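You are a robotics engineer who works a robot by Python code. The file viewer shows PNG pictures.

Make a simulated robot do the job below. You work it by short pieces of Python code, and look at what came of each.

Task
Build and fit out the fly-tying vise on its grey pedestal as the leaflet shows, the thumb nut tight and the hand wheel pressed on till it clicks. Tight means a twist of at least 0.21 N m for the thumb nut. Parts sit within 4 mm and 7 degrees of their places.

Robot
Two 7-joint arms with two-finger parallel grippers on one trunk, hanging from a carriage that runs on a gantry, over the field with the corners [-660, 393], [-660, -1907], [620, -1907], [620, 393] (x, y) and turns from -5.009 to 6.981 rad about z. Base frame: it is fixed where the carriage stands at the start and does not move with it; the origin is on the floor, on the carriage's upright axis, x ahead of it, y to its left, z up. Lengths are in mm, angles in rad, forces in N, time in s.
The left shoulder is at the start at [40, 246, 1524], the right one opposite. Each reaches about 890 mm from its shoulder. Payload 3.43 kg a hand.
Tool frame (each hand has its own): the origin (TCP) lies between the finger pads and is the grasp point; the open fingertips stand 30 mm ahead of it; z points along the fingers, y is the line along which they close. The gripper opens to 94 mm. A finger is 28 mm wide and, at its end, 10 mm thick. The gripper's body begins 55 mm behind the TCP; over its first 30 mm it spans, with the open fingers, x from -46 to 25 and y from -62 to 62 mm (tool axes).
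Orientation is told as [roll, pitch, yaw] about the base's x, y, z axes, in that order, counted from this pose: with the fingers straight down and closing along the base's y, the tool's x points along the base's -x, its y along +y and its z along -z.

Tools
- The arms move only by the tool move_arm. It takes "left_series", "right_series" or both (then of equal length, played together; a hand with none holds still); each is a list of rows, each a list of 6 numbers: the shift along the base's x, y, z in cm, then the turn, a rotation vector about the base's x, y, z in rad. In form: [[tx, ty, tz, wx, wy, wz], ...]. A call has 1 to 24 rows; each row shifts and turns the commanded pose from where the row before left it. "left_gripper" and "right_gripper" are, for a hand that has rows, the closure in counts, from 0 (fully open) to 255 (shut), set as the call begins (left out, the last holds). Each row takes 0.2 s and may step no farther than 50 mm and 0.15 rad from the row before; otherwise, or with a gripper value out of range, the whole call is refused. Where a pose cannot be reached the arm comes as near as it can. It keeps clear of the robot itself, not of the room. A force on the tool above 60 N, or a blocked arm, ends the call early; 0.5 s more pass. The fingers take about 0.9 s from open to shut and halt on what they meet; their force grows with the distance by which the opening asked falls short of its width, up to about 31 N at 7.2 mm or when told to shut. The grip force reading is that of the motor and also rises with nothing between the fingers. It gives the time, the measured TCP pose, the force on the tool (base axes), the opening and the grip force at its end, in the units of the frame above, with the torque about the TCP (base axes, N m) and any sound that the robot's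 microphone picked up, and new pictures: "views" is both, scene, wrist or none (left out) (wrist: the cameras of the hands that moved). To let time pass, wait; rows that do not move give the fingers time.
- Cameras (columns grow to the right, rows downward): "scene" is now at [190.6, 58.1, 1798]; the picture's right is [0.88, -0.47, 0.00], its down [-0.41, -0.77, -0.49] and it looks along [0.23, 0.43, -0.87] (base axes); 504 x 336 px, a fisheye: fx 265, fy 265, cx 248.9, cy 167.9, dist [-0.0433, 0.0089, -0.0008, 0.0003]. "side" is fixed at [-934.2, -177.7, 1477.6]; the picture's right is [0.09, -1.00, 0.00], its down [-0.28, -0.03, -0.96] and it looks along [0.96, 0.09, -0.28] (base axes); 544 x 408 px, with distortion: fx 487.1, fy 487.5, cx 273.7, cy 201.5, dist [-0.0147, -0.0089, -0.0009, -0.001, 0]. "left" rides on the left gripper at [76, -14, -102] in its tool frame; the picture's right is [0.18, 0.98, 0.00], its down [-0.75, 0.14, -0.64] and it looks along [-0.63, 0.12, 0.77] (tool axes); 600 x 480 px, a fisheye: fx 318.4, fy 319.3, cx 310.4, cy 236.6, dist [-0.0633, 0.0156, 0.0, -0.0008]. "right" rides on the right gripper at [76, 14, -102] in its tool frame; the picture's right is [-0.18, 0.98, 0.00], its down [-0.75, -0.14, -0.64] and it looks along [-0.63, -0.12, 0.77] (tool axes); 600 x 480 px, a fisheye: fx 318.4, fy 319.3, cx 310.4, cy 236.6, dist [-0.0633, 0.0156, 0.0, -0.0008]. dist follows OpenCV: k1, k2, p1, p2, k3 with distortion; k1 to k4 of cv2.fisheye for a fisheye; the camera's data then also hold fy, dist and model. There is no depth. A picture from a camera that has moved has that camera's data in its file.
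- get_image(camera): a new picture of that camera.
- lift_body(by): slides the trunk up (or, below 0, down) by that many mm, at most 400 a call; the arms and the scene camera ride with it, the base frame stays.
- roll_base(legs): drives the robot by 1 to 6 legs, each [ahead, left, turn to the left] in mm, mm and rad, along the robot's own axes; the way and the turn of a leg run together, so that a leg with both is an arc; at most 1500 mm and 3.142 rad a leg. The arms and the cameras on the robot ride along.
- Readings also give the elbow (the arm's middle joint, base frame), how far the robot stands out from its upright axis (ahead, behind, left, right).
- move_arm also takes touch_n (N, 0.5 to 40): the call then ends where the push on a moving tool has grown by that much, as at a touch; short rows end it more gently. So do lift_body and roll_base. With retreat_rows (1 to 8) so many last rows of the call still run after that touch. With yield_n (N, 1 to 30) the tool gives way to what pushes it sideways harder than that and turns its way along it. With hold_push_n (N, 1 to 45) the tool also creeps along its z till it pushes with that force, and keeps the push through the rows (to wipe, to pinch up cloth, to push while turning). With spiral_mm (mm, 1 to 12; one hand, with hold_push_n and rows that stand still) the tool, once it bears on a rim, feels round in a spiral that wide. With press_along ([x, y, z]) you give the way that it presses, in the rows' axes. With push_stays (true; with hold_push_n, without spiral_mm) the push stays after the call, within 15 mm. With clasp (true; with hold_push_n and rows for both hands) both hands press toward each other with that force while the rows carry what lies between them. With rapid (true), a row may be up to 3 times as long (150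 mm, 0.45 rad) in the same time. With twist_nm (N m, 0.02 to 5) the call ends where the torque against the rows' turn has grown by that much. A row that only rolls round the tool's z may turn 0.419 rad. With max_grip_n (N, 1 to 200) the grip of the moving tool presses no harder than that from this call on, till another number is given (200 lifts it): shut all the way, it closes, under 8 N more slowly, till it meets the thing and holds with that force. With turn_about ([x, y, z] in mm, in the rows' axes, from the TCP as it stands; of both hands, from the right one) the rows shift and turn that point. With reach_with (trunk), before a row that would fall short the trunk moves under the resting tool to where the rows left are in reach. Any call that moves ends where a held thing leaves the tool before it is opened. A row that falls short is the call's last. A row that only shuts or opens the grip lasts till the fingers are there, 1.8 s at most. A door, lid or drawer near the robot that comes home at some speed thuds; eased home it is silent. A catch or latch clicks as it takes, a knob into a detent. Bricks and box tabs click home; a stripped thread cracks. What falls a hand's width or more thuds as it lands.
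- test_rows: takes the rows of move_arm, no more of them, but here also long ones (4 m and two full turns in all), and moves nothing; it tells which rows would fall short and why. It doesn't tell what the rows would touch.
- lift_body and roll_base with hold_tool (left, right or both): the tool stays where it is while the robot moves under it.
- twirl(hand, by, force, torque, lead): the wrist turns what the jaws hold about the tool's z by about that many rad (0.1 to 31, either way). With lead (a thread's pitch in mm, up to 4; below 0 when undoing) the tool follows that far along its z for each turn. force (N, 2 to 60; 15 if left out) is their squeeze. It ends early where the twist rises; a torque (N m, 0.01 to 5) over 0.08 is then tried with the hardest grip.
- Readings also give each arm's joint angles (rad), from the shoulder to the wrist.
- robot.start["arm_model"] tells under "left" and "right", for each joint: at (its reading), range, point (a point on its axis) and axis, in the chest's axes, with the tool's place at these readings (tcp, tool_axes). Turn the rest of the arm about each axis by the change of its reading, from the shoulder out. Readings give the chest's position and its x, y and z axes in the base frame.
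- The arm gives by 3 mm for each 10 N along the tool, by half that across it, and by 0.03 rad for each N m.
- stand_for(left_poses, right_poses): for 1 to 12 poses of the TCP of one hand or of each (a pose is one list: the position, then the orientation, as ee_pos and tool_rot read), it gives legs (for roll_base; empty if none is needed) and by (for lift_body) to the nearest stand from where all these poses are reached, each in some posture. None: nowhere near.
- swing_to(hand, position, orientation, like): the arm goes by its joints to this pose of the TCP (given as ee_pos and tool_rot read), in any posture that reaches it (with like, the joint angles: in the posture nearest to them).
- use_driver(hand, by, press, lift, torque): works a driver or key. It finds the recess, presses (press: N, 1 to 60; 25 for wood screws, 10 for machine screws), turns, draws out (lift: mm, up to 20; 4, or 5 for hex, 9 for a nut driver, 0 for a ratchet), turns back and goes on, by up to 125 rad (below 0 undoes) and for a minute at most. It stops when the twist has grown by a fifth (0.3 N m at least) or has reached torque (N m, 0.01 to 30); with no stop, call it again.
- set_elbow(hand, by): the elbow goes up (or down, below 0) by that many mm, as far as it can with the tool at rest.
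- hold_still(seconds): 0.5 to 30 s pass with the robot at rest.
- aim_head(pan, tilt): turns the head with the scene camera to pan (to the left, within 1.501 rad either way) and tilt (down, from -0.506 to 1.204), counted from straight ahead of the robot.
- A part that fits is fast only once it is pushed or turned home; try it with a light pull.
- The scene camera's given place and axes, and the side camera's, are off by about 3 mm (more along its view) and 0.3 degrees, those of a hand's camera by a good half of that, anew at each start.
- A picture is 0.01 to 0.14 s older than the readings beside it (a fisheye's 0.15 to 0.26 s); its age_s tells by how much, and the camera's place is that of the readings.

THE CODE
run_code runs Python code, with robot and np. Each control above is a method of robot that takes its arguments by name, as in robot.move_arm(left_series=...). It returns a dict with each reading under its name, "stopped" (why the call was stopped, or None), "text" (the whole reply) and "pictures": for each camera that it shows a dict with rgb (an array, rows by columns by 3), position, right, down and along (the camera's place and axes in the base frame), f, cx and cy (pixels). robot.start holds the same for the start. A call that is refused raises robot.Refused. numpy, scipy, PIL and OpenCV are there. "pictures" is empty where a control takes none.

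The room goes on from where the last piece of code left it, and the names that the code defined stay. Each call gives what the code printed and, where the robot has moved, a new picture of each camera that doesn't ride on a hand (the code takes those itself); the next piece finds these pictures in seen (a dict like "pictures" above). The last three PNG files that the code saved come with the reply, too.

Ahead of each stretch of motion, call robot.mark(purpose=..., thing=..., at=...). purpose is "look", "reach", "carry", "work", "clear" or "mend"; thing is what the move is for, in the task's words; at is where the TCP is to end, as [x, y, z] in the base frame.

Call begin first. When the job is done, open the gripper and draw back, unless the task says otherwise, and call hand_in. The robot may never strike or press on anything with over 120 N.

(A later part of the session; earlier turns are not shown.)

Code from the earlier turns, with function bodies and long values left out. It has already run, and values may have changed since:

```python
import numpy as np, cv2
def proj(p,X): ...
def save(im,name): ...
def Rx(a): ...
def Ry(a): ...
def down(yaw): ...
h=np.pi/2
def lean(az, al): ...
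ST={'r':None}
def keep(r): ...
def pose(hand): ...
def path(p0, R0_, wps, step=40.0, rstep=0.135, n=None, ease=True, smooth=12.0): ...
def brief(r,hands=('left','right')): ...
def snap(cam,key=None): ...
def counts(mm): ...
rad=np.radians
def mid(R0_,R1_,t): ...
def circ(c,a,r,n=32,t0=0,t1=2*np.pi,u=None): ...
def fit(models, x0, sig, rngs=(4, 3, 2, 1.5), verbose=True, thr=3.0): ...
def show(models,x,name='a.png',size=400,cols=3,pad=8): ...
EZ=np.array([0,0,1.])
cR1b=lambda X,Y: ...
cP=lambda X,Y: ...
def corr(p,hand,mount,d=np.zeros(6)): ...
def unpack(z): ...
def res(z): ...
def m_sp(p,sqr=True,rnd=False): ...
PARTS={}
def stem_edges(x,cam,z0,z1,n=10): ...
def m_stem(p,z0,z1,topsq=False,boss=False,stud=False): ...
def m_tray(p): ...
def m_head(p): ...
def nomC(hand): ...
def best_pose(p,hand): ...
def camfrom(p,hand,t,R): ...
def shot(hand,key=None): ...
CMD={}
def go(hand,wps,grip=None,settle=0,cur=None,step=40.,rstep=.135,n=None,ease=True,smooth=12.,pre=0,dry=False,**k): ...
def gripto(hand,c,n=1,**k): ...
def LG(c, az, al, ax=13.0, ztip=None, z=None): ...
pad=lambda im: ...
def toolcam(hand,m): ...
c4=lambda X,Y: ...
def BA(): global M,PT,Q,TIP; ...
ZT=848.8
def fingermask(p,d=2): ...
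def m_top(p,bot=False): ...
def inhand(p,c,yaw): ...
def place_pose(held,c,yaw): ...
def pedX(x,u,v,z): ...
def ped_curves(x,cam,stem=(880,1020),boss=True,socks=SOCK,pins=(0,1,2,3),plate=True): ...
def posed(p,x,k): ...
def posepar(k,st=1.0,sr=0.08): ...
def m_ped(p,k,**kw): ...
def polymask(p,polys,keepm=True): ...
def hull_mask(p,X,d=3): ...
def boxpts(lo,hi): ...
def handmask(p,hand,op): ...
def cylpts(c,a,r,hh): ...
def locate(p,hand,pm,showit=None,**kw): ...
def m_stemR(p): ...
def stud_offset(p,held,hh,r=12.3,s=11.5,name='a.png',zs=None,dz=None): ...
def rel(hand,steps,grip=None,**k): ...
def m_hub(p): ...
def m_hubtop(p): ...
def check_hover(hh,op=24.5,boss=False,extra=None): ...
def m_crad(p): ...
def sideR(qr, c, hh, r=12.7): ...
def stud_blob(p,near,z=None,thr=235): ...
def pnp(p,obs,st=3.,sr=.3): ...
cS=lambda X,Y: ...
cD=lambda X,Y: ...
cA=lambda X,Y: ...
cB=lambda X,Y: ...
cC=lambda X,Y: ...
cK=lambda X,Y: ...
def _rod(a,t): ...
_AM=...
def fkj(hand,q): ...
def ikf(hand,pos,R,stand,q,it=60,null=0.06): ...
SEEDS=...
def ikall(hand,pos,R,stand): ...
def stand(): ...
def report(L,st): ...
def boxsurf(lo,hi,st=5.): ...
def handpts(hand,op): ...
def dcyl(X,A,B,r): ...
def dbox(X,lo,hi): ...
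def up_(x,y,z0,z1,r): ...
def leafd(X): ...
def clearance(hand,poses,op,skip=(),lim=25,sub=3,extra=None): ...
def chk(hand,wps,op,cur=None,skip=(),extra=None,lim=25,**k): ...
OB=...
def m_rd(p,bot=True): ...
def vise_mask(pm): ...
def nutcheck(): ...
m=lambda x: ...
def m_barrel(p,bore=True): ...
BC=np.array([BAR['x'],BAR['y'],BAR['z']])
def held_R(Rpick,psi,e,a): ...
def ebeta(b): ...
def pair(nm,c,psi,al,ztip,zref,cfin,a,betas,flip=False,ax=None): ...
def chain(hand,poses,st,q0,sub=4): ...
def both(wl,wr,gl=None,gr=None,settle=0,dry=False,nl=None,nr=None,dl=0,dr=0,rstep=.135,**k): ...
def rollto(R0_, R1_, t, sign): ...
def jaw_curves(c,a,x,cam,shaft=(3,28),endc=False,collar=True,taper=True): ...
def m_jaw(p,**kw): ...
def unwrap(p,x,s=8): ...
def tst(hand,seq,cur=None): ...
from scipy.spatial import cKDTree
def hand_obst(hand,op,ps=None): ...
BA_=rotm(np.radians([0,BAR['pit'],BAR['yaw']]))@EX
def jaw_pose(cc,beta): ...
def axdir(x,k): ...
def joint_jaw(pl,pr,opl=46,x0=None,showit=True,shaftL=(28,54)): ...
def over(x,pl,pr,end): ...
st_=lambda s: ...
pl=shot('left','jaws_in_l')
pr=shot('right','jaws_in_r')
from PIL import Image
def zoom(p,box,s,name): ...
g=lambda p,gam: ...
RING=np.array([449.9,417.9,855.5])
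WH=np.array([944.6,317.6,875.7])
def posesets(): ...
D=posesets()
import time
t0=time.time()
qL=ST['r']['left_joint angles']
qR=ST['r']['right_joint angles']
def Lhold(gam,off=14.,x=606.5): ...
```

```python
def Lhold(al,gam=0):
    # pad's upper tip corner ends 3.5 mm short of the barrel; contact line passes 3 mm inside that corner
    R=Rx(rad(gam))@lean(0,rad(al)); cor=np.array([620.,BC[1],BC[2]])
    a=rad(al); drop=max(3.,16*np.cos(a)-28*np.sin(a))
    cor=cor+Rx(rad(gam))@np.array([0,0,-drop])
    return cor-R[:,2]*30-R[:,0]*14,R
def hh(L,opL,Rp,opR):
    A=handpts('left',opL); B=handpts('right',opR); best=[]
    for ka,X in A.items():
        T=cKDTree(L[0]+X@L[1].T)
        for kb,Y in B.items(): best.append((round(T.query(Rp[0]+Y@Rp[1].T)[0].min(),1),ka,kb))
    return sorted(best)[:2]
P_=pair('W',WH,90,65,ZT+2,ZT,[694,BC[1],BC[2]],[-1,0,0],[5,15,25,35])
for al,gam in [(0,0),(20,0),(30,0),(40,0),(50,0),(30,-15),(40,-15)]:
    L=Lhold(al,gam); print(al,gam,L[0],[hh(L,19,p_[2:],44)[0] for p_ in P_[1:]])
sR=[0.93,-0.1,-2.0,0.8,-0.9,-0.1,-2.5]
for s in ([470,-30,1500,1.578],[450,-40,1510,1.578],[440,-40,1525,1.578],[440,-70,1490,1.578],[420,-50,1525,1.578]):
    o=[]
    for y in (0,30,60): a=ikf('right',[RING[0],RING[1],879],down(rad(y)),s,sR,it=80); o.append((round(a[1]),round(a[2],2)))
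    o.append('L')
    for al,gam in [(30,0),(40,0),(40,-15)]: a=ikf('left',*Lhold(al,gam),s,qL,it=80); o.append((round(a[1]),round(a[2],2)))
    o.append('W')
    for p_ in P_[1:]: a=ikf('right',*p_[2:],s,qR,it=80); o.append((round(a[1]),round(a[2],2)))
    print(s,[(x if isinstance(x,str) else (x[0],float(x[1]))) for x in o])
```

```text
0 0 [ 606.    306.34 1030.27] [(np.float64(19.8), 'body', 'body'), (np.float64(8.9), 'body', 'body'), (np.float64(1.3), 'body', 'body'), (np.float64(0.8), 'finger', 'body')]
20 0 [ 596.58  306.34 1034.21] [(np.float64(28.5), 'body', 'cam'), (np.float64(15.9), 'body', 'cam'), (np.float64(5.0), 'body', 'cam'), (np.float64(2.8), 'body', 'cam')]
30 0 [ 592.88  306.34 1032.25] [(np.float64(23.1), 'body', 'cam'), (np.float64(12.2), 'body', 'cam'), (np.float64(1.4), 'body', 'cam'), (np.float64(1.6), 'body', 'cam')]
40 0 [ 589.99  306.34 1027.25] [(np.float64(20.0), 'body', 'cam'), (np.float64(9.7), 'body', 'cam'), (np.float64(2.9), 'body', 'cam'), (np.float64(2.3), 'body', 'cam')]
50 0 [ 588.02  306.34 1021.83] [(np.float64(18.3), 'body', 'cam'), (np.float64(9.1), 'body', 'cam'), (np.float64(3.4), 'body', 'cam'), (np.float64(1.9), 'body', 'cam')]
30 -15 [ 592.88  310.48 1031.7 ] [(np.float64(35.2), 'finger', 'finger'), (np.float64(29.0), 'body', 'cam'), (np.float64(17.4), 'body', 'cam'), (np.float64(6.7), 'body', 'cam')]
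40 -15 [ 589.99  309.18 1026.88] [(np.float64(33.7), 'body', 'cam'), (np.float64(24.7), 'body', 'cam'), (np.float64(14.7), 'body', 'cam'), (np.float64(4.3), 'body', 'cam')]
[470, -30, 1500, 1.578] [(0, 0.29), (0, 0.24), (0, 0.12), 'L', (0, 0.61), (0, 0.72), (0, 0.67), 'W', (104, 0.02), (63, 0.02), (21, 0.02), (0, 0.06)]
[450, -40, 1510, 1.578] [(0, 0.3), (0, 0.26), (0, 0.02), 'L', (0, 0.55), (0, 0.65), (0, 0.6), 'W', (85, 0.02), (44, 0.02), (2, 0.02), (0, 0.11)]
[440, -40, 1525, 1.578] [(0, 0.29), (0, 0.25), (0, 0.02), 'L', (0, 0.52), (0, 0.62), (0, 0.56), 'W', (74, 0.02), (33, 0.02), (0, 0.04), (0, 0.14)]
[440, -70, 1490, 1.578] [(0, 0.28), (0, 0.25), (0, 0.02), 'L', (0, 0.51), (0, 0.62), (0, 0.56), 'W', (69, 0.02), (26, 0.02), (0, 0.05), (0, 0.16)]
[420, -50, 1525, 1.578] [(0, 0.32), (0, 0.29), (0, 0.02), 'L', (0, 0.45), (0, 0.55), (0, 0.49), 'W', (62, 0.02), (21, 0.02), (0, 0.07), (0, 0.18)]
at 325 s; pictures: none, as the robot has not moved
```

```python
s=[450,-40,1510,1.578]
P_=pair('W',WH,90,65,ZT+2,ZT,[694,BC[1],BC[2]],[-1,0,0],[-10,5,15,25,35,45])
rng=np.random.default_rng(0); rg=_AM['right']['rg']
for p_ in P_:
    S=[]
    for sd in SEEDS+[rng.uniform(rg[:,0],rg[:,1]) for _ in range(6)]:
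        q,e,mg,Ps=ikf('right',*p_[2:],s,sd,it=70)
        if e<1.5 and not any(np.abs(q-x[0]).max()<.4 for x in S): S.append((q,mg,Ps))
    print(p_[0],p_[2].round())
    for q,mg,Ps in S: print('    ',round(mg,2),q,Ps[3].round(),Ps[5].round())
```

```text
W90 [945. 298. 876.]
     0.81 [-0.34  0.75 -0.57  1.11  0.54  0.33 -2.16] [ 915.  -59. 1257.] [945. 126. 956.]
     0.6 [-0.11  0.87 -1.14  1.03  0.87  0.14 -1.83] [ 936.   -9. 1269.] [945. 126. 956.]
     0.4 [-0.07  0.04  1.2   0.95 -1.07 -0.09  2.6 ] [ 738.  -12. 1173.] [945. 126. 956.]
     0.09 [ 2.88  2.33  2.36  1.08  0.68  0.26 -2.02] [ 926.  -39. 1263.] [945. 126. 956.]
Wb-10 [ 667.  287. 1013.]
     0.31 [-0.49 -0.09 -0.38  1.42  0.96  0.73  1.95] [ 654. -130. 1199.] [586. 118. 983.]
Wb5 [ 667.  287. 1018.]
     0.43 [-0.55  0.02 -0.51  1.65  0.98  0.36  1.74] [ 690. -151. 1206.] [ 586.  116. 1033.]
Wb15 [ 667.  288. 1021.]
     0.47 [-0.56  0.07 -0.55  1.77  0.99  0.13  1.59] [ 704. -156. 1209.] [ 586.  121. 1066.]
Wb25 [ 667.  289. 1024.]
     0.45 [-0.56  0.08 -0.56  1.88  1.01 -0.09  1.44] [ 707. -156. 1209.] [ 586.  133. 1097.]
Wb35 [ 667.  291. 1027.]
     0.11 [ 0.86  0.66 -2.02  2.   -0.56 -1.89 -2.11] [ 879.  211. 1314.] [ 586.  149. 1126.]
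     0.41 [-0.54  0.05 -0.55  1.96  1.05 -0.29  1.25] [ 697. -151. 1206.] [ 586.  149. 1126.]
Wb45 [ 667.  293. 1030.]
     0.21 [ 0.69  0.76 -1.72  2.05 -0.62 -1.8  -2.35] [ 904.  170. 1300.] [ 586.  171. 1152.]
     0.34 [-0.51 -0.02 -0.52  2.01  1.12 -0.46  1.03] [ 673. -139. 1201.] [ 586.  171. 1152.]
at 325 s; pictures: none, as the robot has not moved
```

```python
tR,RR=pose('right'); CMD['right']=(tR,RR)
OB['jaws']=lambda X:np.minimum(dcyl(X,BC-BA_*38,BC-BA_*16.9,9.7),np.minimum(dcyl(X,BC-BA_*87,BC-BA_*38,6.4),dcyl(X,BC,BC+BA_*37,4.8)))
RP0=down(rad(10))
wr=[(tR-RR[:,2]*48,RR,25),(np.array([590,240,1085.]),mid(RR,RP0,.4)),(np.array([600,255,1105.]),RP0)]
LW=(np.array([400,255,1110.]),lean(0,rad(20)))
wl=[(np.array([490,350,1125.]),mid(CMD['left'][1],LW[1],.5)),LW]
OB.pop('lefthand',None)
chk('right',wr,30); chk('left',wl,46)
PL=[CMD['left']]+path(*CMD['left'],wl); PR=[CMD['right']]+path(*CMD['right'],wr); print(len(PL),len(PR))
for i in range(0,max(len(PL),len(PR)),2): print(i,hh(PL[min(i,len(PL)-1)],46,PR[min(i,len(PR)-1)],30)[0])
both(wl,wr,dry=True)
```

```text
clearance {'stack': (19.9, 'finger', 0.0), 'stem': (19.0, 'finger', 0.0), 'head': (3.1, 'finger', 0.0), 'tnut': (7.1, 'finger', 0.0), 'jaws': (5.3, 'finger', 0.7)}
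clearance {}
16 13
0 (np.float64(64.8), 'finger', 'finger')
2 (np.float64(80.6), 'finger', 'finger')
4 (np.float64(69.4), 'finger', 'finger')
6 (np.float64(68.4), 'finger', 'finger')
8 (np.float64(55.6), 'body', 'cam')
10 (np.float64(30.4), 'body', 'cam')
12 (np.float64(39.5), 'cam', 'cam')
14 (np.float64(33.4), 'cam', 'cam')
15 right hand would fall short: row 10, 11, 12 (row 10: joint 7 at its end (1 is at the shoulder); short by 5.0 mm and 0.14 rad; another posture of the arm reaches the last pose; with reach_with the robot looks for a place from which the rows are in reach)
at 325 s; pictures: scene, side
```

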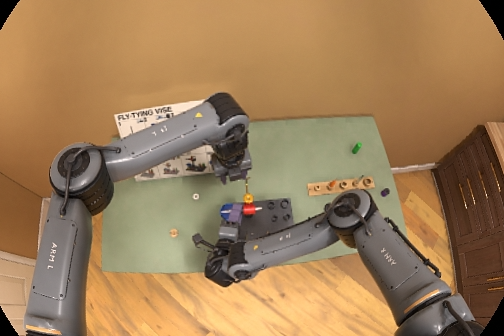

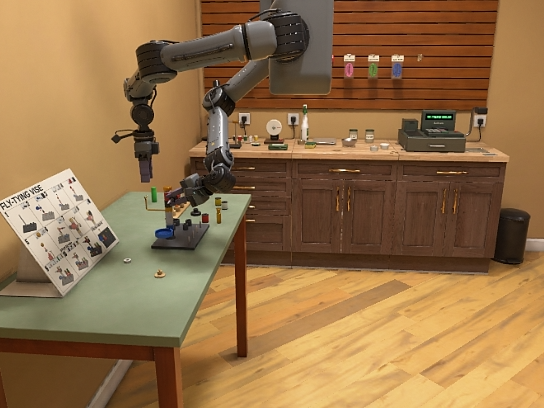

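```python
RP0=down(rad(55))
wr=[(tR-RR[:,2]*48,RR,25),(np.array([592,240,1085.]),mid(RR,RP0,.4)),(np.array([605,265,1105.]),RP0)]
LW=(np.array([390,255,1110.]),lean(0,rad(20)))
wl=[(np.array([480,355,1125.]),mid(CMD['left'][1],LW[1],.5)),LW]
chk('right',wr,30); chk('left',wl,46)
PL=[CMD['left']]+path(*CMD['left'],wl); PR=[CMD['right']]+path(*CMD['right'],wr); print(len(PL),len(PR))
print([hh(PL[min(i,len(PL)-1)],46,PR[min(i,len(PR)-1)],30)[0][0] for i in range(0,max(len(PL),len(PR)),2)])
both(wl,wr,dry=True)
for s in ([445,-35,1525,1.578],[455,-20,1525,1.578]):
    for y in (30,55,90):
        for sd in (sR,[0.9,0.1,-1.6,0.9,-.5,-0.3,-1.8]):
            q,e,mg,Ps=ikf('right',[RING[0],RING[1],879],down(rad(y)),s,sd,it=100); print(y,round(e,1),round(mg,2),q)
    for al in (10,20,30):
        q,e,mg,Ps=ikf('left',*Lhold(al),s,qL,it=80); print('L',al,round(e,1),round(mg,2),q)
```

```text
clearance {'stack': (19.9, 'finger', 0.0), 'stem': (19.0, 'finger', 0.0), 'head': (3.1, 'finger', 0.0), 'tnut': (7.1, 'finger', 0.0), 'jaws': (5.3, 'finger', 0.7)}
clearance {}
16 16
[np.float64(64.8), np.float64(81.0), np.float64(73.2), np.float64(74.9), np.float64(89.0), np.float64(88.7), np.float64(92.8), np.float64(94.4)]
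15 right hand would fall short: row 11, 12, 13, 14, 15 (row 11: joint 5, 7 at its end (1 is at the shoulder); short by 5.0 mm and 0.122 rad; another posture of the arm reaches the last pose; with reach_with the robot looks for a place from which the rows are in reach)
30 0.0 0.25 [ 1.02 -0.15 -2.17  0.67 -0.84  0.   -2.66]
30 0.0 0.25 [ 1.02 -0.15 -2.17  0.67 -0.84  0.   -2.66]
55 0.0 0.13 [ 1.09 -0.2  -2.42  0.74 -0.72  0.15 -2.88]
55 0.0 0.13 [ 1.09 -0.2  -2.42  0.74 -0.72  0.15 -2.88]
90 131.7 0.02 [ 1.2  -0.29 -2.55  0.83 -0.5   0.31 -2.98]
90 131.7 0.02 [ 1.2  -0.29 -2.55  0.83 -0.5   0.31 -2.98]
L 10 0.0 0.23 [ 1.15 -0.17 -1.84  1.29 -1.08 -0.32 -1.74]
L 20 0.0 0.4 [ 1.08 -0.   -1.78  1.44 -0.93 -0.38 -1.87]
L 30 0.0 0.53 [ 1.    0.13 -1.74  1.52 -0.74 -0.37 -2.04]
30 0.0 0.26 [ 1.01 -0.14 -2.14  0.73 -0.86 -0.06 -2.65]
30 0.0 0.26 [ 1.01 -0.14 -2.14  0.73 -0.86 -0.06 -2.65]
55 0.0 0.14 [ 1.09 -0.2  -2.39  0.78 -0.74  0.09 -2.87]
55 0.0 0.14 [ 1.09 -0.2  -2.39  0.78 -0.74  0.09 -2.87]
90 119.5 0.02 [ 1.2  -0.3  -2.55  0.87 -0.52  0.27 -2.98]
90 119.6 0.02 [ 1.2  -0.3  -2.55  0.87 -0.52  0.27 -2.98]
L 10 0.0 0.26 [ 1.15 -0.14 -1.86  1.38 -1.08 -0.35 -1.69]
L 20 0.0 0.43 [ 1.07  0.03 -1.79  1.51 -0.92 -0.41 -1.85]
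L 30 0.0 0.57 [ 0.99  0.17 -1.74  1.59 -0.73 -0.41 -2.04]
at 325 s; pictures: scene, side
```

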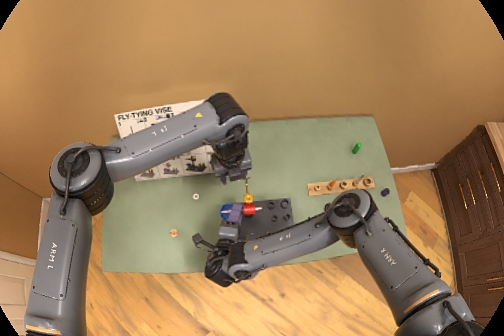

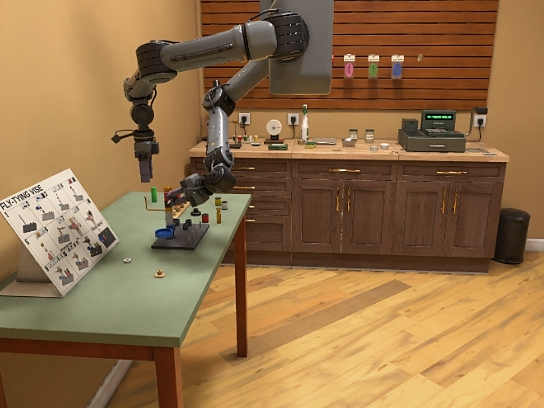

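```python
for y in (-25,-45):
    RP0=down(rad(y))
    wr=[(tR-RR[:,2]*48,RR,25),(np.array([592,240,1085.]),mid(RR,RP0,.4)),(np.array([605,265,1105.]),RP0)]
    chk('right',wr,30)
    PL=[CMD['left']]+path(*CMD['left'],wl); PR=[CMD['right']]+path(*CMD['right'],wr); print(len(PL),len(PR))
    print([float(hh(PL[min(i,len(PL)-1)],46,PR[min(i,len(PR)-1)],30)[0][0]) for i in range(0,max(len(PL),len(PR)),2)])
    both(wl,wr,dry=True)
    q,e,mg,Ps=ikf('right',[RING[0],RING[1],879],RP0,[455,-20,1525,1.578],sR,it=100); print(y,round(e,1),round(mg,2),q)
```

```text
clearance {'stack': (19.9, 'finger', 0.0), 'stem': (19.0, 'finger', 0.0), 'head': (3.1, 'finger', 0.0), 'tnut': (7.1, 'finger', 0.0), 'jaws': (5.3, 'finger', 0.7)}
16 13
[64.8, 81.0, 72.3, 70.4, 29.2, 22.5, 33.1, 65.2]
15 right hand would fall short: row 11, 12 (row 11: the arm would meet the robot's body; short by 6.0 mm and 0.122 rad; another posture of the arm reaches the last pose; with reach_with the robot looks for a place from which the rows are in reach)
-25 0.0 0.34 [ 0.8  -0.06 -1.5   0.66 -0.96 -0.52 -2.17]
clearance {'stack': (19.9, 'finger', 0.0), 'stem': (19.0, 'finger', 0.0), 'head': (3.1, 'finger', 0.0), 'tnut': (7.1, 'finger', 0.0), 'jaws': (5.3, 'finger', 0.7)}
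16 14
[64.8, 80.8, 72.5, 66.2, 28.2, 27.1, 52.2, 94.2]
15 right hand would fall short: row 13 (row 13: the arm would meet the robot's body; short by 3.0 mm and 0.052 rad; another posture of the arm reaches the last pose; with reach_with the robot looks for a place from which the rows are in reach)
-45 0.0 0.36 [ 0.71 -0.04 -1.26  0.68 -0.94 -0.71 -2.02]
at 325 s; pictures: scene, side
```

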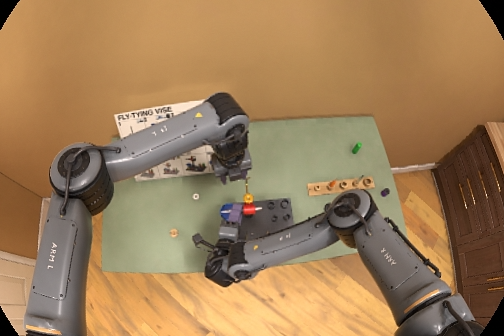

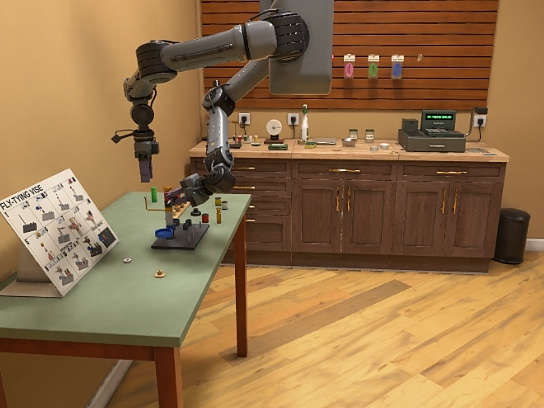

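```python
RP0=down(rad(-35))
wr=[(tR-RR[:,2]*48,RR,25),(np.array([598,238,1085.]),mid(RR,RP0,.55))]
chk('right',wr,30)
PL=[CMD['left']]+path(*CMD['left'],wl); PR=[CMD['right']]*6+path(*CMD['right'],wr); print(len(PL),len(PR))
print([float(hh(PL[min(i,len(PL)-1)],46,PR[min(i,len(PR)-1)],30)[0][0]) for i in range(0,max(len(PL),len(PR)),2)])
both(wl,wr,dry=True,dr=5)
dB=np.array([-157,100,0.])
chk('right',[(wr[-1][0]+dB,wr[-1][1])],30,cur=wr[-1],lim=60); chk('left',[(LW[0]+dB,LW[1])],46,cur=LW,lim=80)
```

```text
clearance {'stack': (19.9, 'finger', 0.0), 'stem': (19.0, 'finger', 0.0), 'head': (3.1, 'finger', 0.0), 'tnut': (7.1, 'finger', 0.0), 'jaws': (5.3, 'finger', 0.7)}
16 14
[64.8, 64.7, 59.9, 76.4, 97.7, 55.3, 38.9, 50.7]
15 every row is in reach
clearance {'head': (50.6, 'finger', 1.0), 'tnut': (54.6, 'finger', 1.0), 'jaws': (40.8, 'finger', 2.7)}
clearance {}
at 325 s; pictures: scene, side
```

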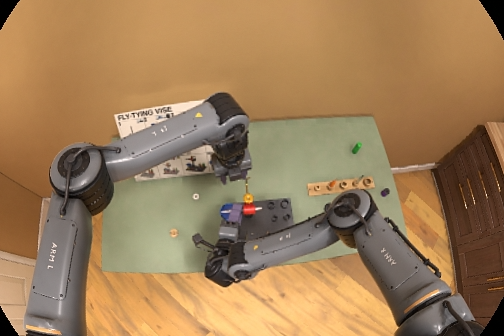

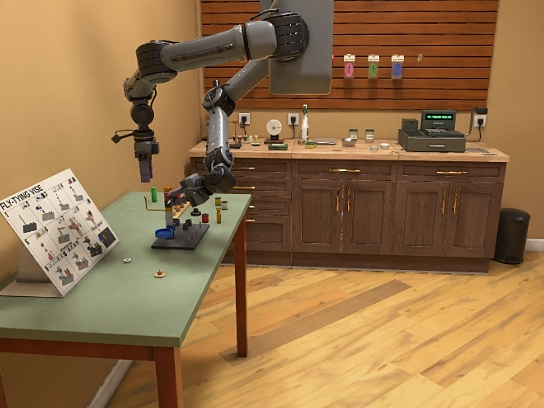

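```python
robot.mark(purpose='clear',thing='jaws',at=[598,238,1085])
r=both(wl,wr,gr=counts(31),dr=5,settle=1)
ps=snap('scene','scene4'); zoom(ps,(190,170,310,260),9,'c.png')
pr=shot('right','jaws_free'); Image.fromarray(pr['rgb']).resize((1200,960),Image.LANCZOS).save('r.png')
```

```text
t=328.8 stopped=None
 left pos [390.5, 254.6, 1107.8] rot [-0.007, 0.354, 3.138] F [-0.6, -0.6, -0.2] T [-0.02, 0.02, -0.05] open 46.1 grip 0.0 q [1.531, 1.012, -2.107, 2.026, -0.768, -0.049, -2.243]
 right pos [599.3, 238.2, 1085.7] rot [0.524, 0.003, -0.422] F [-0.9, -0.1, -0.4] T [0.03, 0.0, -0.01] open 30.8 grip 0.0 q [0.431, 0.248, -1.285, 1.862, -0.157, -1.81, -2.885] 
 chest [612.0, -121.6, 1525.5] left joints allow a turn about the tool's z of: [0.873, -5.236] right joints allow a turn about the tool's z of: [2.618, -0.698]
left read-cmd [ 0.5 -0.4 -2.2] [ 0.38 -0.28 -0.07]
right read-cmd [1.3 0.2 0.7] [ 0.09 -0.16  0.37]
at 329 s; pictures: scene, side, c.png, r.png
```

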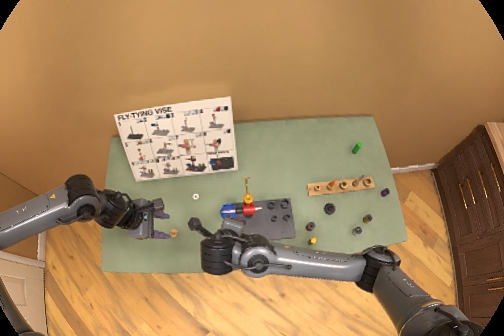

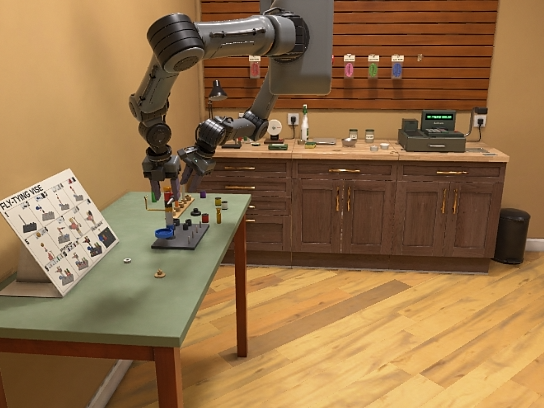

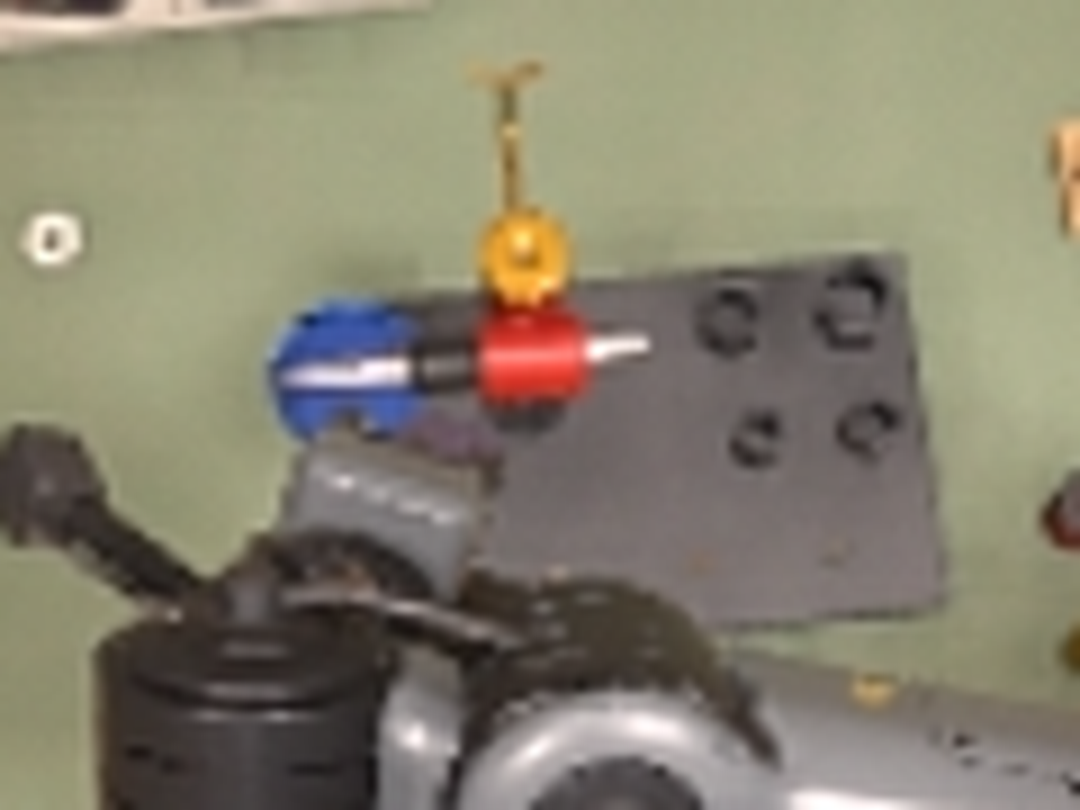

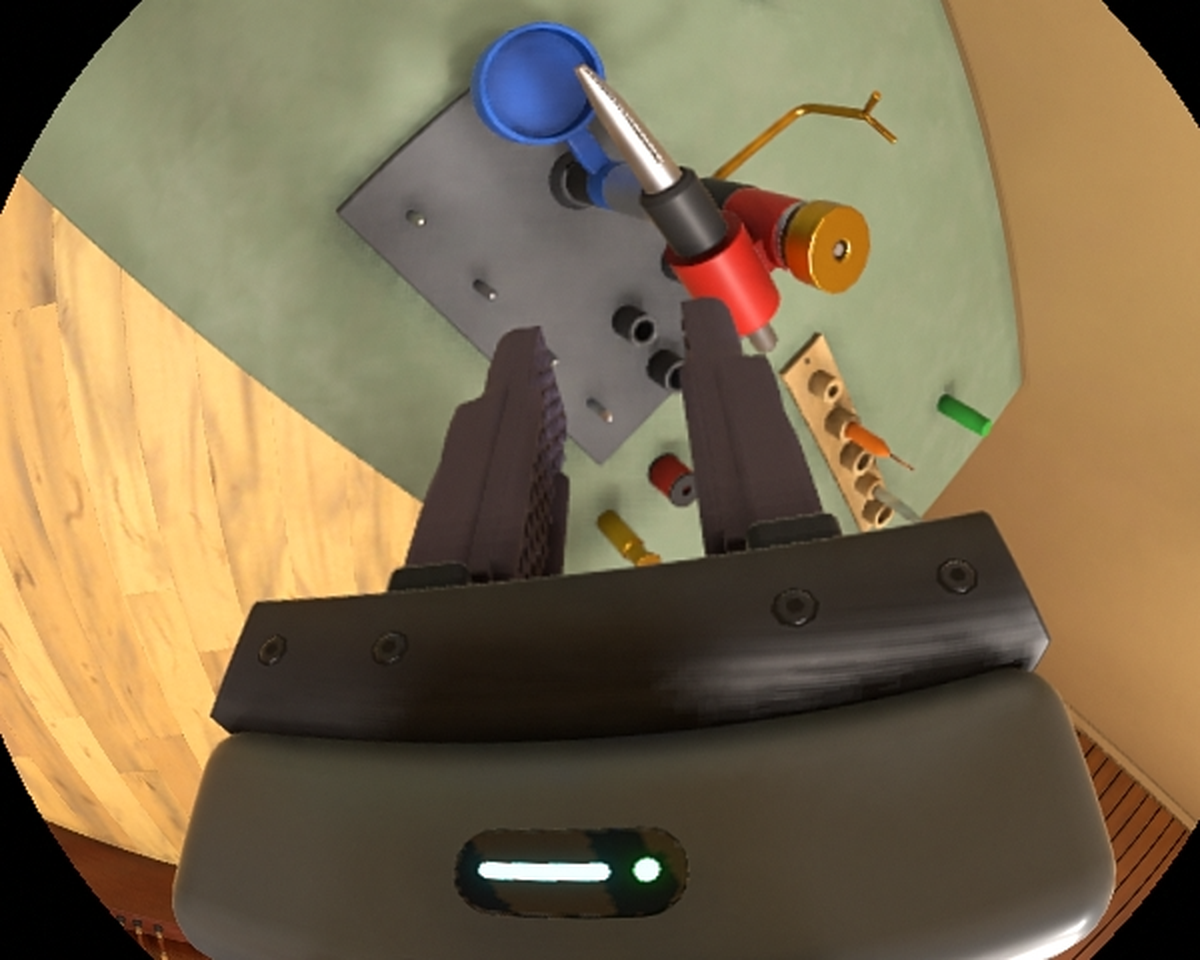

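```python
pm=vise_mask(handmask(pr,'right',31)); pm=hull_mask(pm,cylpts(BC-BA_*17,BA_,10,72))
qr=locate(pr,'right',pm,showit='a.png',boss=False,stem=None)
def jaw_model(dx=0.,c=None):
    c=BC if c is None else c
    return [(c+BA_*(-16.9+dx),9.7),(c+BA_*(-37.9+dx),9.7),(c+BA_*(-37.9+dx),6.35),(c+BA_*(37+dx),4.8),(c+BA_*(-87+dx),1.7),(c+BA_*-16.9,13.6),(c+BA_*16.9,13.6)]
def draw(q,box,s,curves,name=None,gam=.75):
    im=np.array(Image.fromarray((255*(q['rgb']/255.)**gam).astype(np.uint8)).crop(box).resize((int((box[2]-box[0])*s),int((box[3]-box[1])*s)),Image.BICUBIC))
    for X,col in curves:
        for u,v in proj(q,np.atleast_2d(X)): cv2.circle(im,(int((u-box[0]+.5)*s),int((v-box[1]+.5)*s)),1,col,-1)
    if name: save(im,name)
    return im
cur=[(circ(c,BA_,r_,24)[0],(0,255,255)) for c,r_ in jaw_model()]
cur.append((np.array([BC+BA_*(-38-49*t)+EZ*rr for t,rr in [(0.0,6.35),(1,1.7)]]),(255,0,0)))
draw(qr,(275,20,405,190),7,cur,'b.png');
```

```text
Ex=-0.92(0.33) Ey=0.52(0.39) Ez=0.89(0.37) Ea=0.03(0.06) Eb=-0.04(0.06) Ec=-0.09(0.06) | n=110 med=0.19
at 329 s; pictures: a.png, b.png
```

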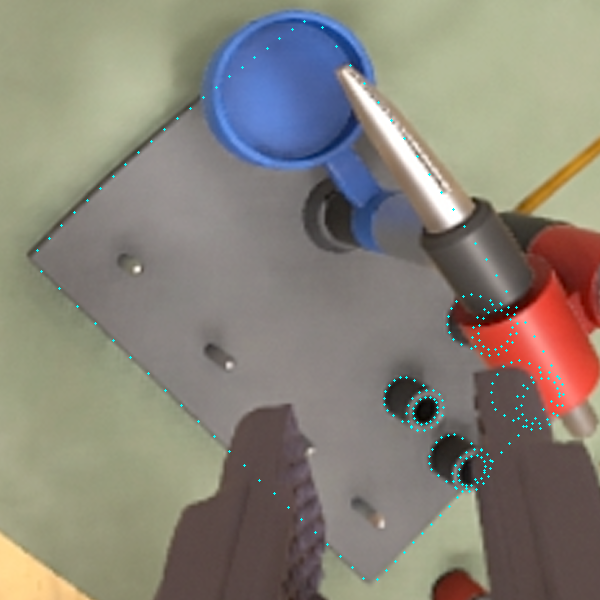

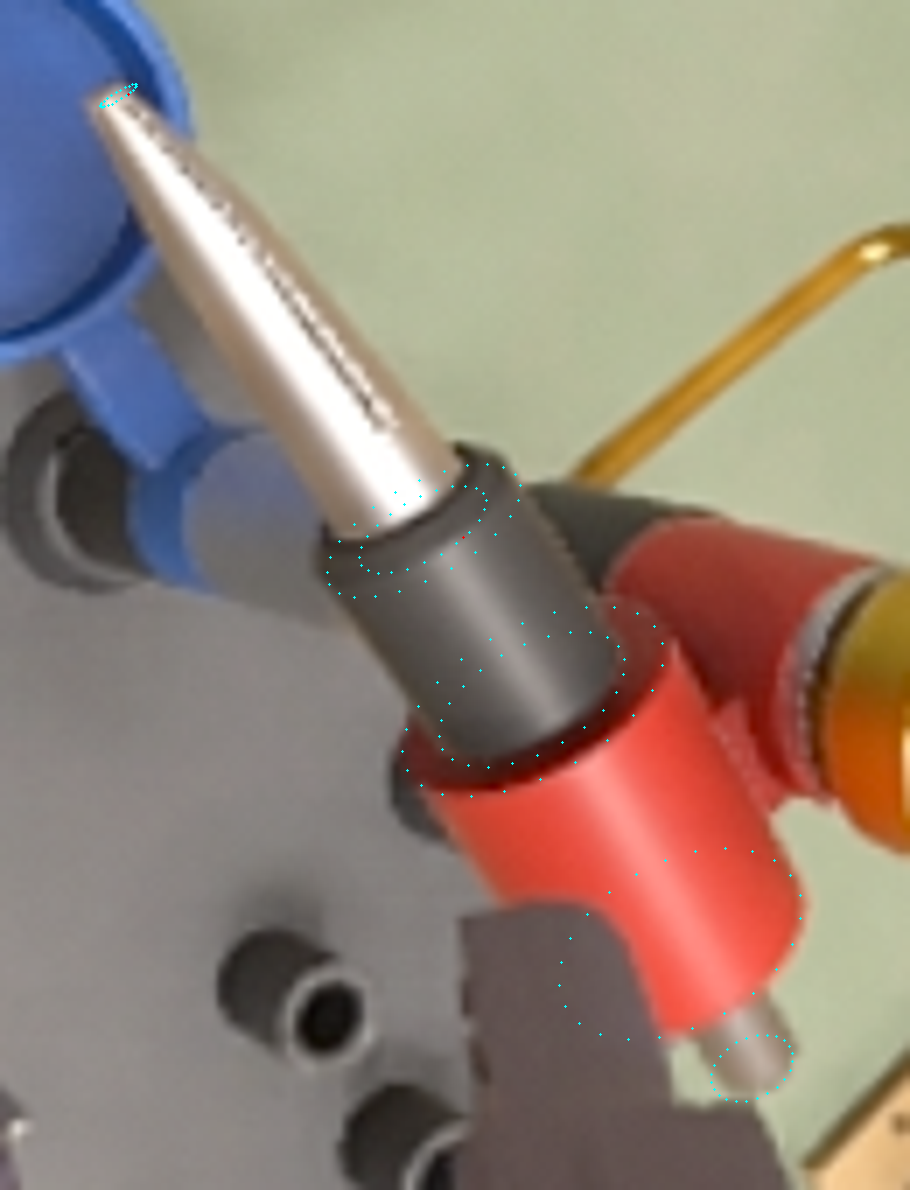

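```python
b=ST['r']['robot x, y, heading']; hd=b[2]; d=np.array([455,-20])-np.array(b[:2])
leg=[float(d@[np.cos(hd),np.sin(hd)]),float(d@[-np.sin(hd),np.cos(hd)]),0.0]; print(leg)
robot.mark(purpose='reach',thing='white ring',at=[441,338,1085])
r=keep(robot.roll_base(legs=[leg])); brief(r); print(r['robot x, y, heading'])
CMD['left']=pose('left'); CMD['right']=pose('right')
```

```text
[100.92981818890182, 156.47700086707707, 0.0]
t=330.6 stopped=None
 left pos [230.2, 354.3, 1109.0] rot [-0.006, 0.354, 3.142] F [-0.5, -0.6, 0.7] T [0.01, 0.01, 0.01] open 46.1 grip 0.0 q [1.531, 1.012, -2.107, 2.026, -0.768, -0.049, -2.241]
 right pos [439.8, 337.3, 1084.5] rot [0.523, 0.004, -0.423] F [0.2, 0.5, -0.9] T [0.0, -0.03, -0.01] open 30.8 grip 0.0 q [0.433, 0.248, -1.285, 1.862, -0.157, -1.812, -2.885] 
 chest [454.3, -23.4, 1525.6]
[453.0, -21.8, 1.574]
at 331 s; pictures: scene, side
```

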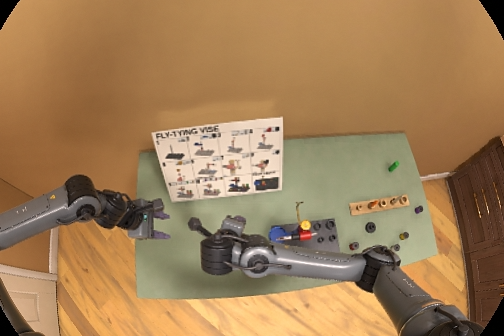

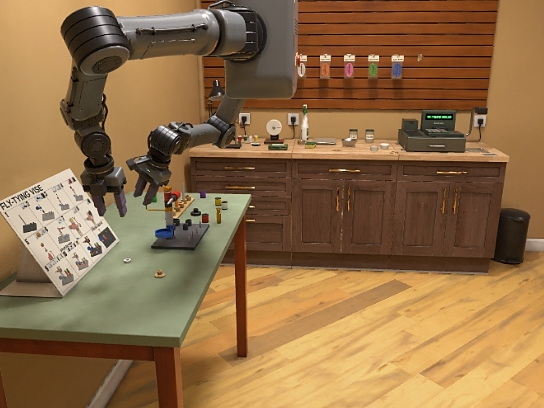

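```python
pr=shot('right','ring_far'); pl=shot('left','ring_farL')
save(np.hstack([pr['rgb'],pl['rgb']]),'r.png')
print(PARTS['ring'])
x=fit([m_rd(pr)],dict(x=RING[0],y=RING[1],z=855.5,r=11,h=6.8,ri=5.1),dict(x=3,y=3)); show([m_rd(pr)],x,'a.png')
for y in (-20,-35,-50):
    RP0=down(rad(y)); wr=[(np.array([RING[0],RING[1]-10,960.]),RP0),(np.array([RING[0],RING[1],879.]),RP0)]
    chk('right',wr,42,skip=('table','ring'),lim=70); go('right',wr,dry=True)
```

```text
{'x': np.float64(449.93011187585216), 'y': np.float64(417.85864515341774), 'z': np.float64(855.5210424768534), 'r': np.float64(11.00729207998404), 'h': np.float64(7.998162027106912), 'ri': np.float64(5.108369972153083)}
x=448.06(0.10) y=417.79(0.09) | n=66 med=0.15
clearance {'leaflet': (50.2, 'finger', 7.0)}
right 7 rows: every row is in reach
clearance {'leaflet': (51.6, 'finger', 8.0)}
right 8 rows: every row is in reach
clearance {'leaflet': (53.2, 'cam', 9.0)}
right 9 rows: every row is in reach
at 331 s; pictures: scene, side, r.png, a.png
```

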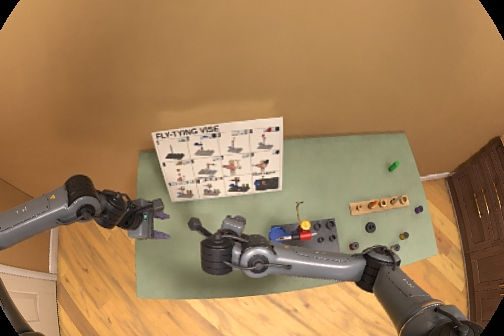

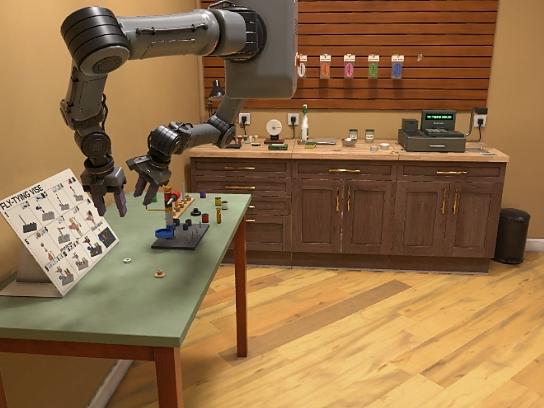

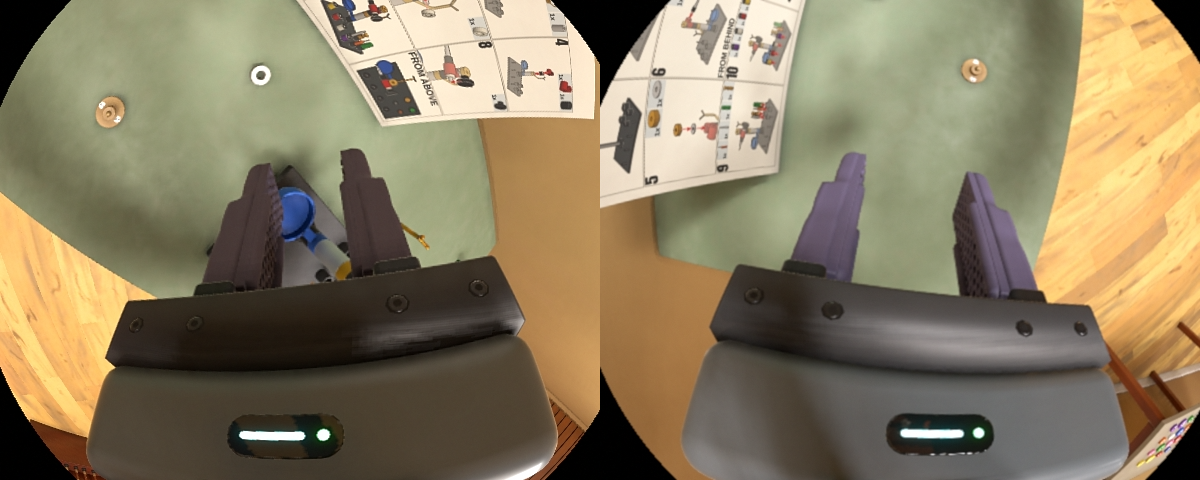

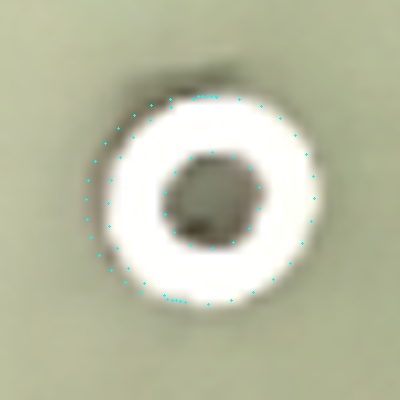

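```python
def RPL(roll): return Rx(rad(-roll))@lean(np.pi,h)   # roll>0: camera tips toward +y
print(RPL(20)[:,0])
for y in (-20,-35):
  for roll in (0,20,40):
    RP0=down(rad(y)); R1=RPL(roll)
    seq=[([RING[0],RING[1],905.],RP0),([RING[0],RING[1],879.],RP0),([470,400,1000.],RP0),([540,330,1105.],mid(RP0,R1,.15)),([660,290,1115.],mid(RP0,R1,.5)),([740,300,1060.],mid(RP0,R1,.9)),([725,BC[1],BC[2]],R1),([687,BC[1],BC[2]],R1)]
    print(y,roll,tst('right',seq))
```

```text
[-0.    0.34  0.94]
-20 0 right hand would fall short: row 4, 5, 6, 7, 8 (row 4: the arm would meet the robot's body; short by 132.0 mm and 0.209 rad; another posture of the arm reaches the last pose; with reach_with the robot looks for a place from which 
-20 20 right hand would fall short: row 4, 5, 6, 7, 8 (row 4: the arm would meet the robot's body; short by 132.0 mm and 0.209 rad; another posture of the arm reaches the last pose; with reach_with the robot looks for a place from which 
-20 40 right hand would fall short: row 4, 5, 6, 7, 8 (row 4: the arm would meet the robot's body; short by 138.0 mm and 0.227 rad; another posture of the arm reaches the last pose; with reach_with the robot looks for a place from which 
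-35 0 right hand would fall short: row 4, 5, 6, 7, 8 (row 4: the arm would meet the robot's body; short by 108.0 mm and 0.192 rad; another posture of the arm reaches the last pose; with reach_with the robot looks for a place from which 
-35 20 right hand would fall short: row 4, 5, 6, 7, 8 (row 4: the arm would meet the robot's body; short by 119.0 mm and 0.192 rad; another posture of the arm reaches the last pose; with reach_with the robot looks for a place from which 
-35 40 right hand would fall short: row 4, 5, 6, 7, 8 (row 4: the arm would meet the robot's body; short by 120.0 mm and 0.192 rad; another posture of the arm reaches the last pose; with reach_with the robot looks for a place from which
at 331 s; pictures: scene, side
```

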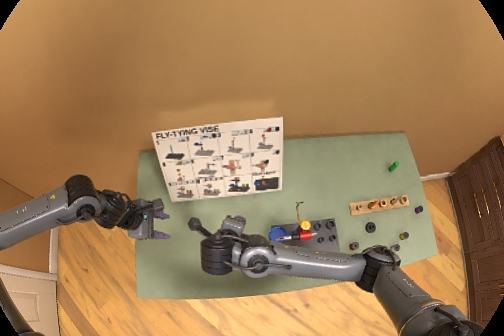

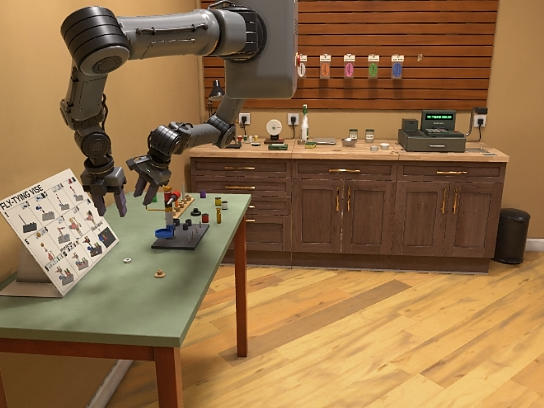

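```python
RP0=down(rad(-20))
for roll in (0,25):
  R1=RPL(roll)
  for nm,via in dict(back=[([500,430,1000.],mid(RP0,R1,.1)),([600,430,1075.],mid(RP0,R1,.35)),([700,400,1085.],mid(RP0,R1,.65)),([745,330,1040.],mid(RP0,R1,.95))],
                     back0=[([500,430,1000.],RP0),([600,440,1075.],RP0),([720,410,1075.],mid(RP0,R1,.3)),([750,330,1040.],mid(RP0,R1,.8))],
                     pitch=[([470,420,1000.],mid(RP0,R1,.3)),([540,400,1090.],mid(RP0,R1,.7)),([650,370,1110.],R1),([735,320,1060.],R1)]).items():
    seq=[([RING[0],RING[1],905.],RP0),([RING[0],RING[1],879.],RP0)]+via+[([725,BC[1],BC[2]],R1),([687,BC[1],BC[2]],R1)]
    print(roll,nm,tst('right',seq))
```

```text
0 back every row is in reach
0 back0 every row is in reach
0 pitch every row is in reach
25 back every row is in reach
25 back0 every row is in reach
25 pitch every row is in reach
at 331 s; pictures: scene, side
```

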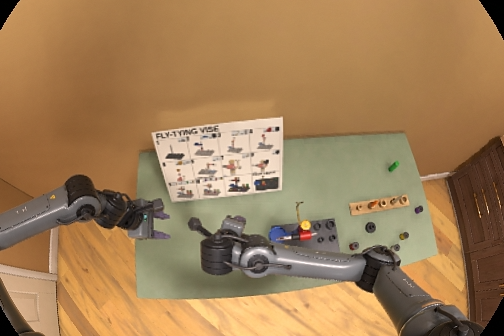

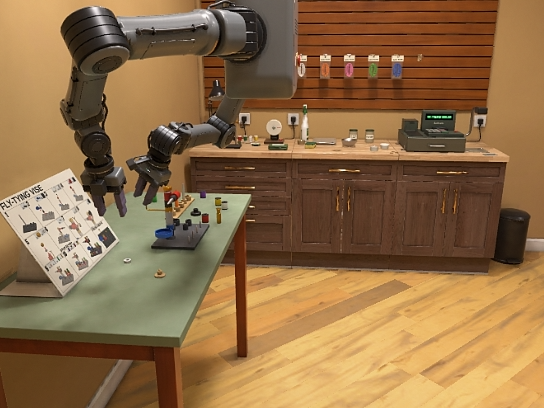

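```python
robot.mark(purpose='reach',thing='white ring',at=[449,417.8,880])
RP0=down(rad(-20))
r=go('right',[(np.array([449,410,975.]),RP0),(np.array([449,417.8,900.]),RP0,30)],grip=counts(40),settle=2)
pr=shot('right','ring_pre'); pm=handmask(pr,'right',40)
x=fit([m_rd(pm)],dict(x=449,y=RING[1],z=855.5,r=11,h=6.8,ri=5.1),dict(x=3,y=3,r=.3,ri=.3,h=1,z=.5)); show([m_rd(pm)],x,'a.png',size=600)
print(pr['t'],pr['R'].T@(np.array([x['x'],x['y'],x['z']])-pr['t']),r['right_elbow'])
```

```text
t=332.7 stopped=None
 right pos [450.6, 418.9, 899.2] rot [0.003, 0.002, -0.345] F [0.6, 0.0, -0.3] T [-0.03, -0.02, 0.02] open 40.3 grip 0.1 q [0.49, -0.028, -0.794, 0.869, -0.799, -1.115, -2.873] 
 chest [453.9, -23.2, 1525.8] right joints allow a turn about the tool's z of: [1.92, -1.571]
 read-cmd [ 1.6  1.1 -0.8] [0.2  0.05 0.23]
x=447.63(0.24) y=418.84(0.15) z=855.35(0.49) r=10.28(0.07) h=6.47(0.71) ri=5.32(0.13) | n=42 med=0.26
[450.73 419.11 899.08] [ 2.77 -1.43 43.73] [667.9, 194.2, 1239.8]
at 333 s; pictures: scene, side, a.png
```

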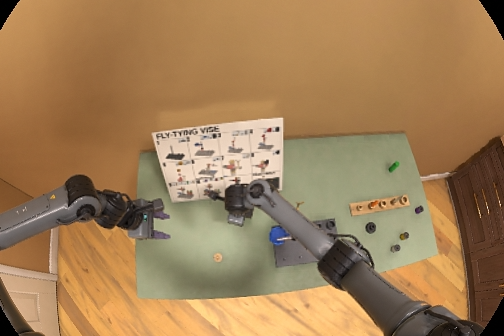

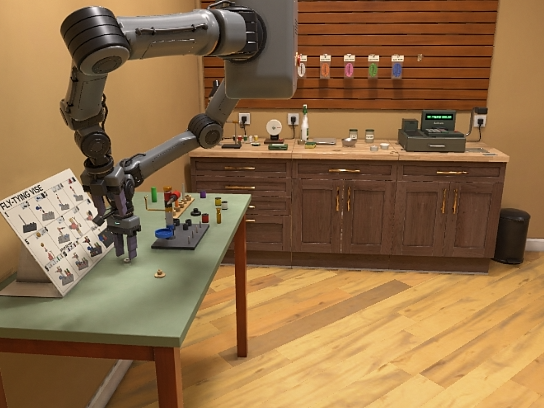

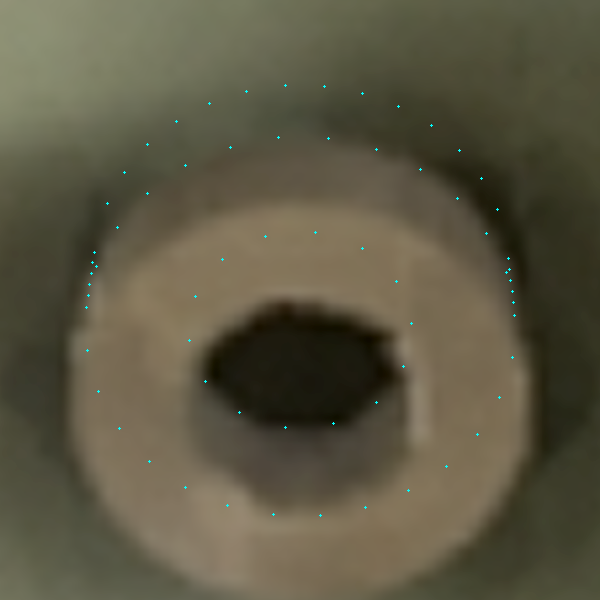

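```python
x=fit([m_rd(pm)],dict(x=450.6,y=417.9,z=855.8,r=11,h=7.0,ri=5.3),dict(x=2,y=2,r=.3,ri=.3,h=.5),rngs=(2,1.5,1.2),thr=2); show([m_rd(pm)],x,'a.png',size=600)
RG=dict(x); print(pr['t'],pr['R'].T@(np.array([x['x'],x['y'],x['z']])-pr['t']),CMD['right'][0])
```

```text
x=451.03(0.06) y=416.83(0.05) r=11.04(0.04) h=7.48(0.29) ri=5.52(0.08) | n=65 med=0.18
[450.73 419.11 899.08] [-1.11 -2.17 43.28] [449.  417.8 900. ]
at 333 s; pictures: a.png
```

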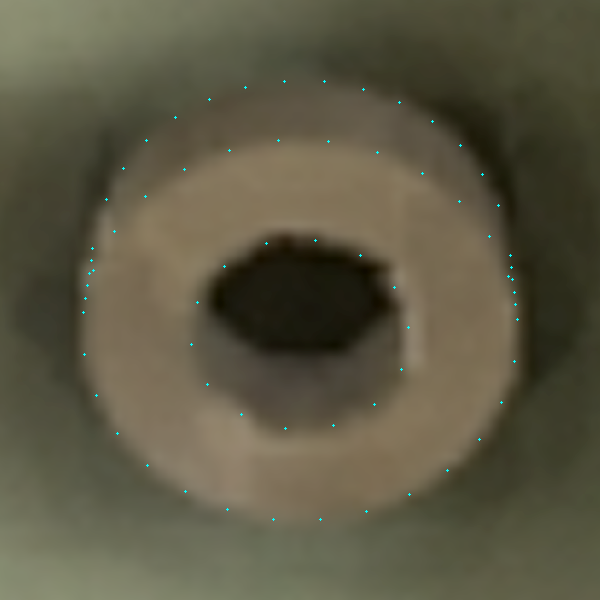

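```python
d=np.array([RG['x'],RG['y']])-pr['t'][:2]
r=rel('right',[(d[0],d[1],-9),(0,0,-6),(0,0,-3),(0,0,-2),(0,0,-2),(0,0,1.3)],touch_n=3,retreat_rows=1)
r=gripto('right',255); CMD['right']=pose('right')
robot.hold_still(seconds=0.5)
pr=shot('right','ring_in'); zoom(g(pr,.7),(240,120,370,250),7,'a.png'); print(pr['t'])
```

```text
t=334.7 stopped=stopped in row 6 (right hand): the force on the tool changed by as much as was asked; the commanded pose now lies on the row's line, as far along as the tool got
 right pos [450.1, 417.2, 880.3] rot [0.003, 0.002, -0.345] F [-1.5, 0.5, 0.8] T [0.0, -0.02, 0.02] open 40.3 grip 0.2 q [0.564, -0.037, -0.944, 0.747, -0.81, -0.965, -2.775] 
 chest [453.9, -23.1, 1525.4] right joints allow a turn about the tool's z of: [2.094, -1.571] stopped in row 6 (right hand): the force on the tool changed by as much as was asked; the commanded pose now lies on the row's line, as far along as the tool got
t=335.4 stopped=None
 right pos [451.1, 416.3, 879.5] rot [0.001, 0.001, -0.345] F [0.3, 0.3, 0.1] T [0.02, 0.0, 0.01] open 19.1 grip 31.4 q [0.56, -0.031, -0.942, 0.756, -0.815, -0.969, -2.772] 
 chest [454.0, -23.1, 1525.4] right joints allow a turn about the tool's z of: [2.094, -1.571]
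[450.76 416.03 879.08]
at 336 s; pictures: scene, side, a.png
```

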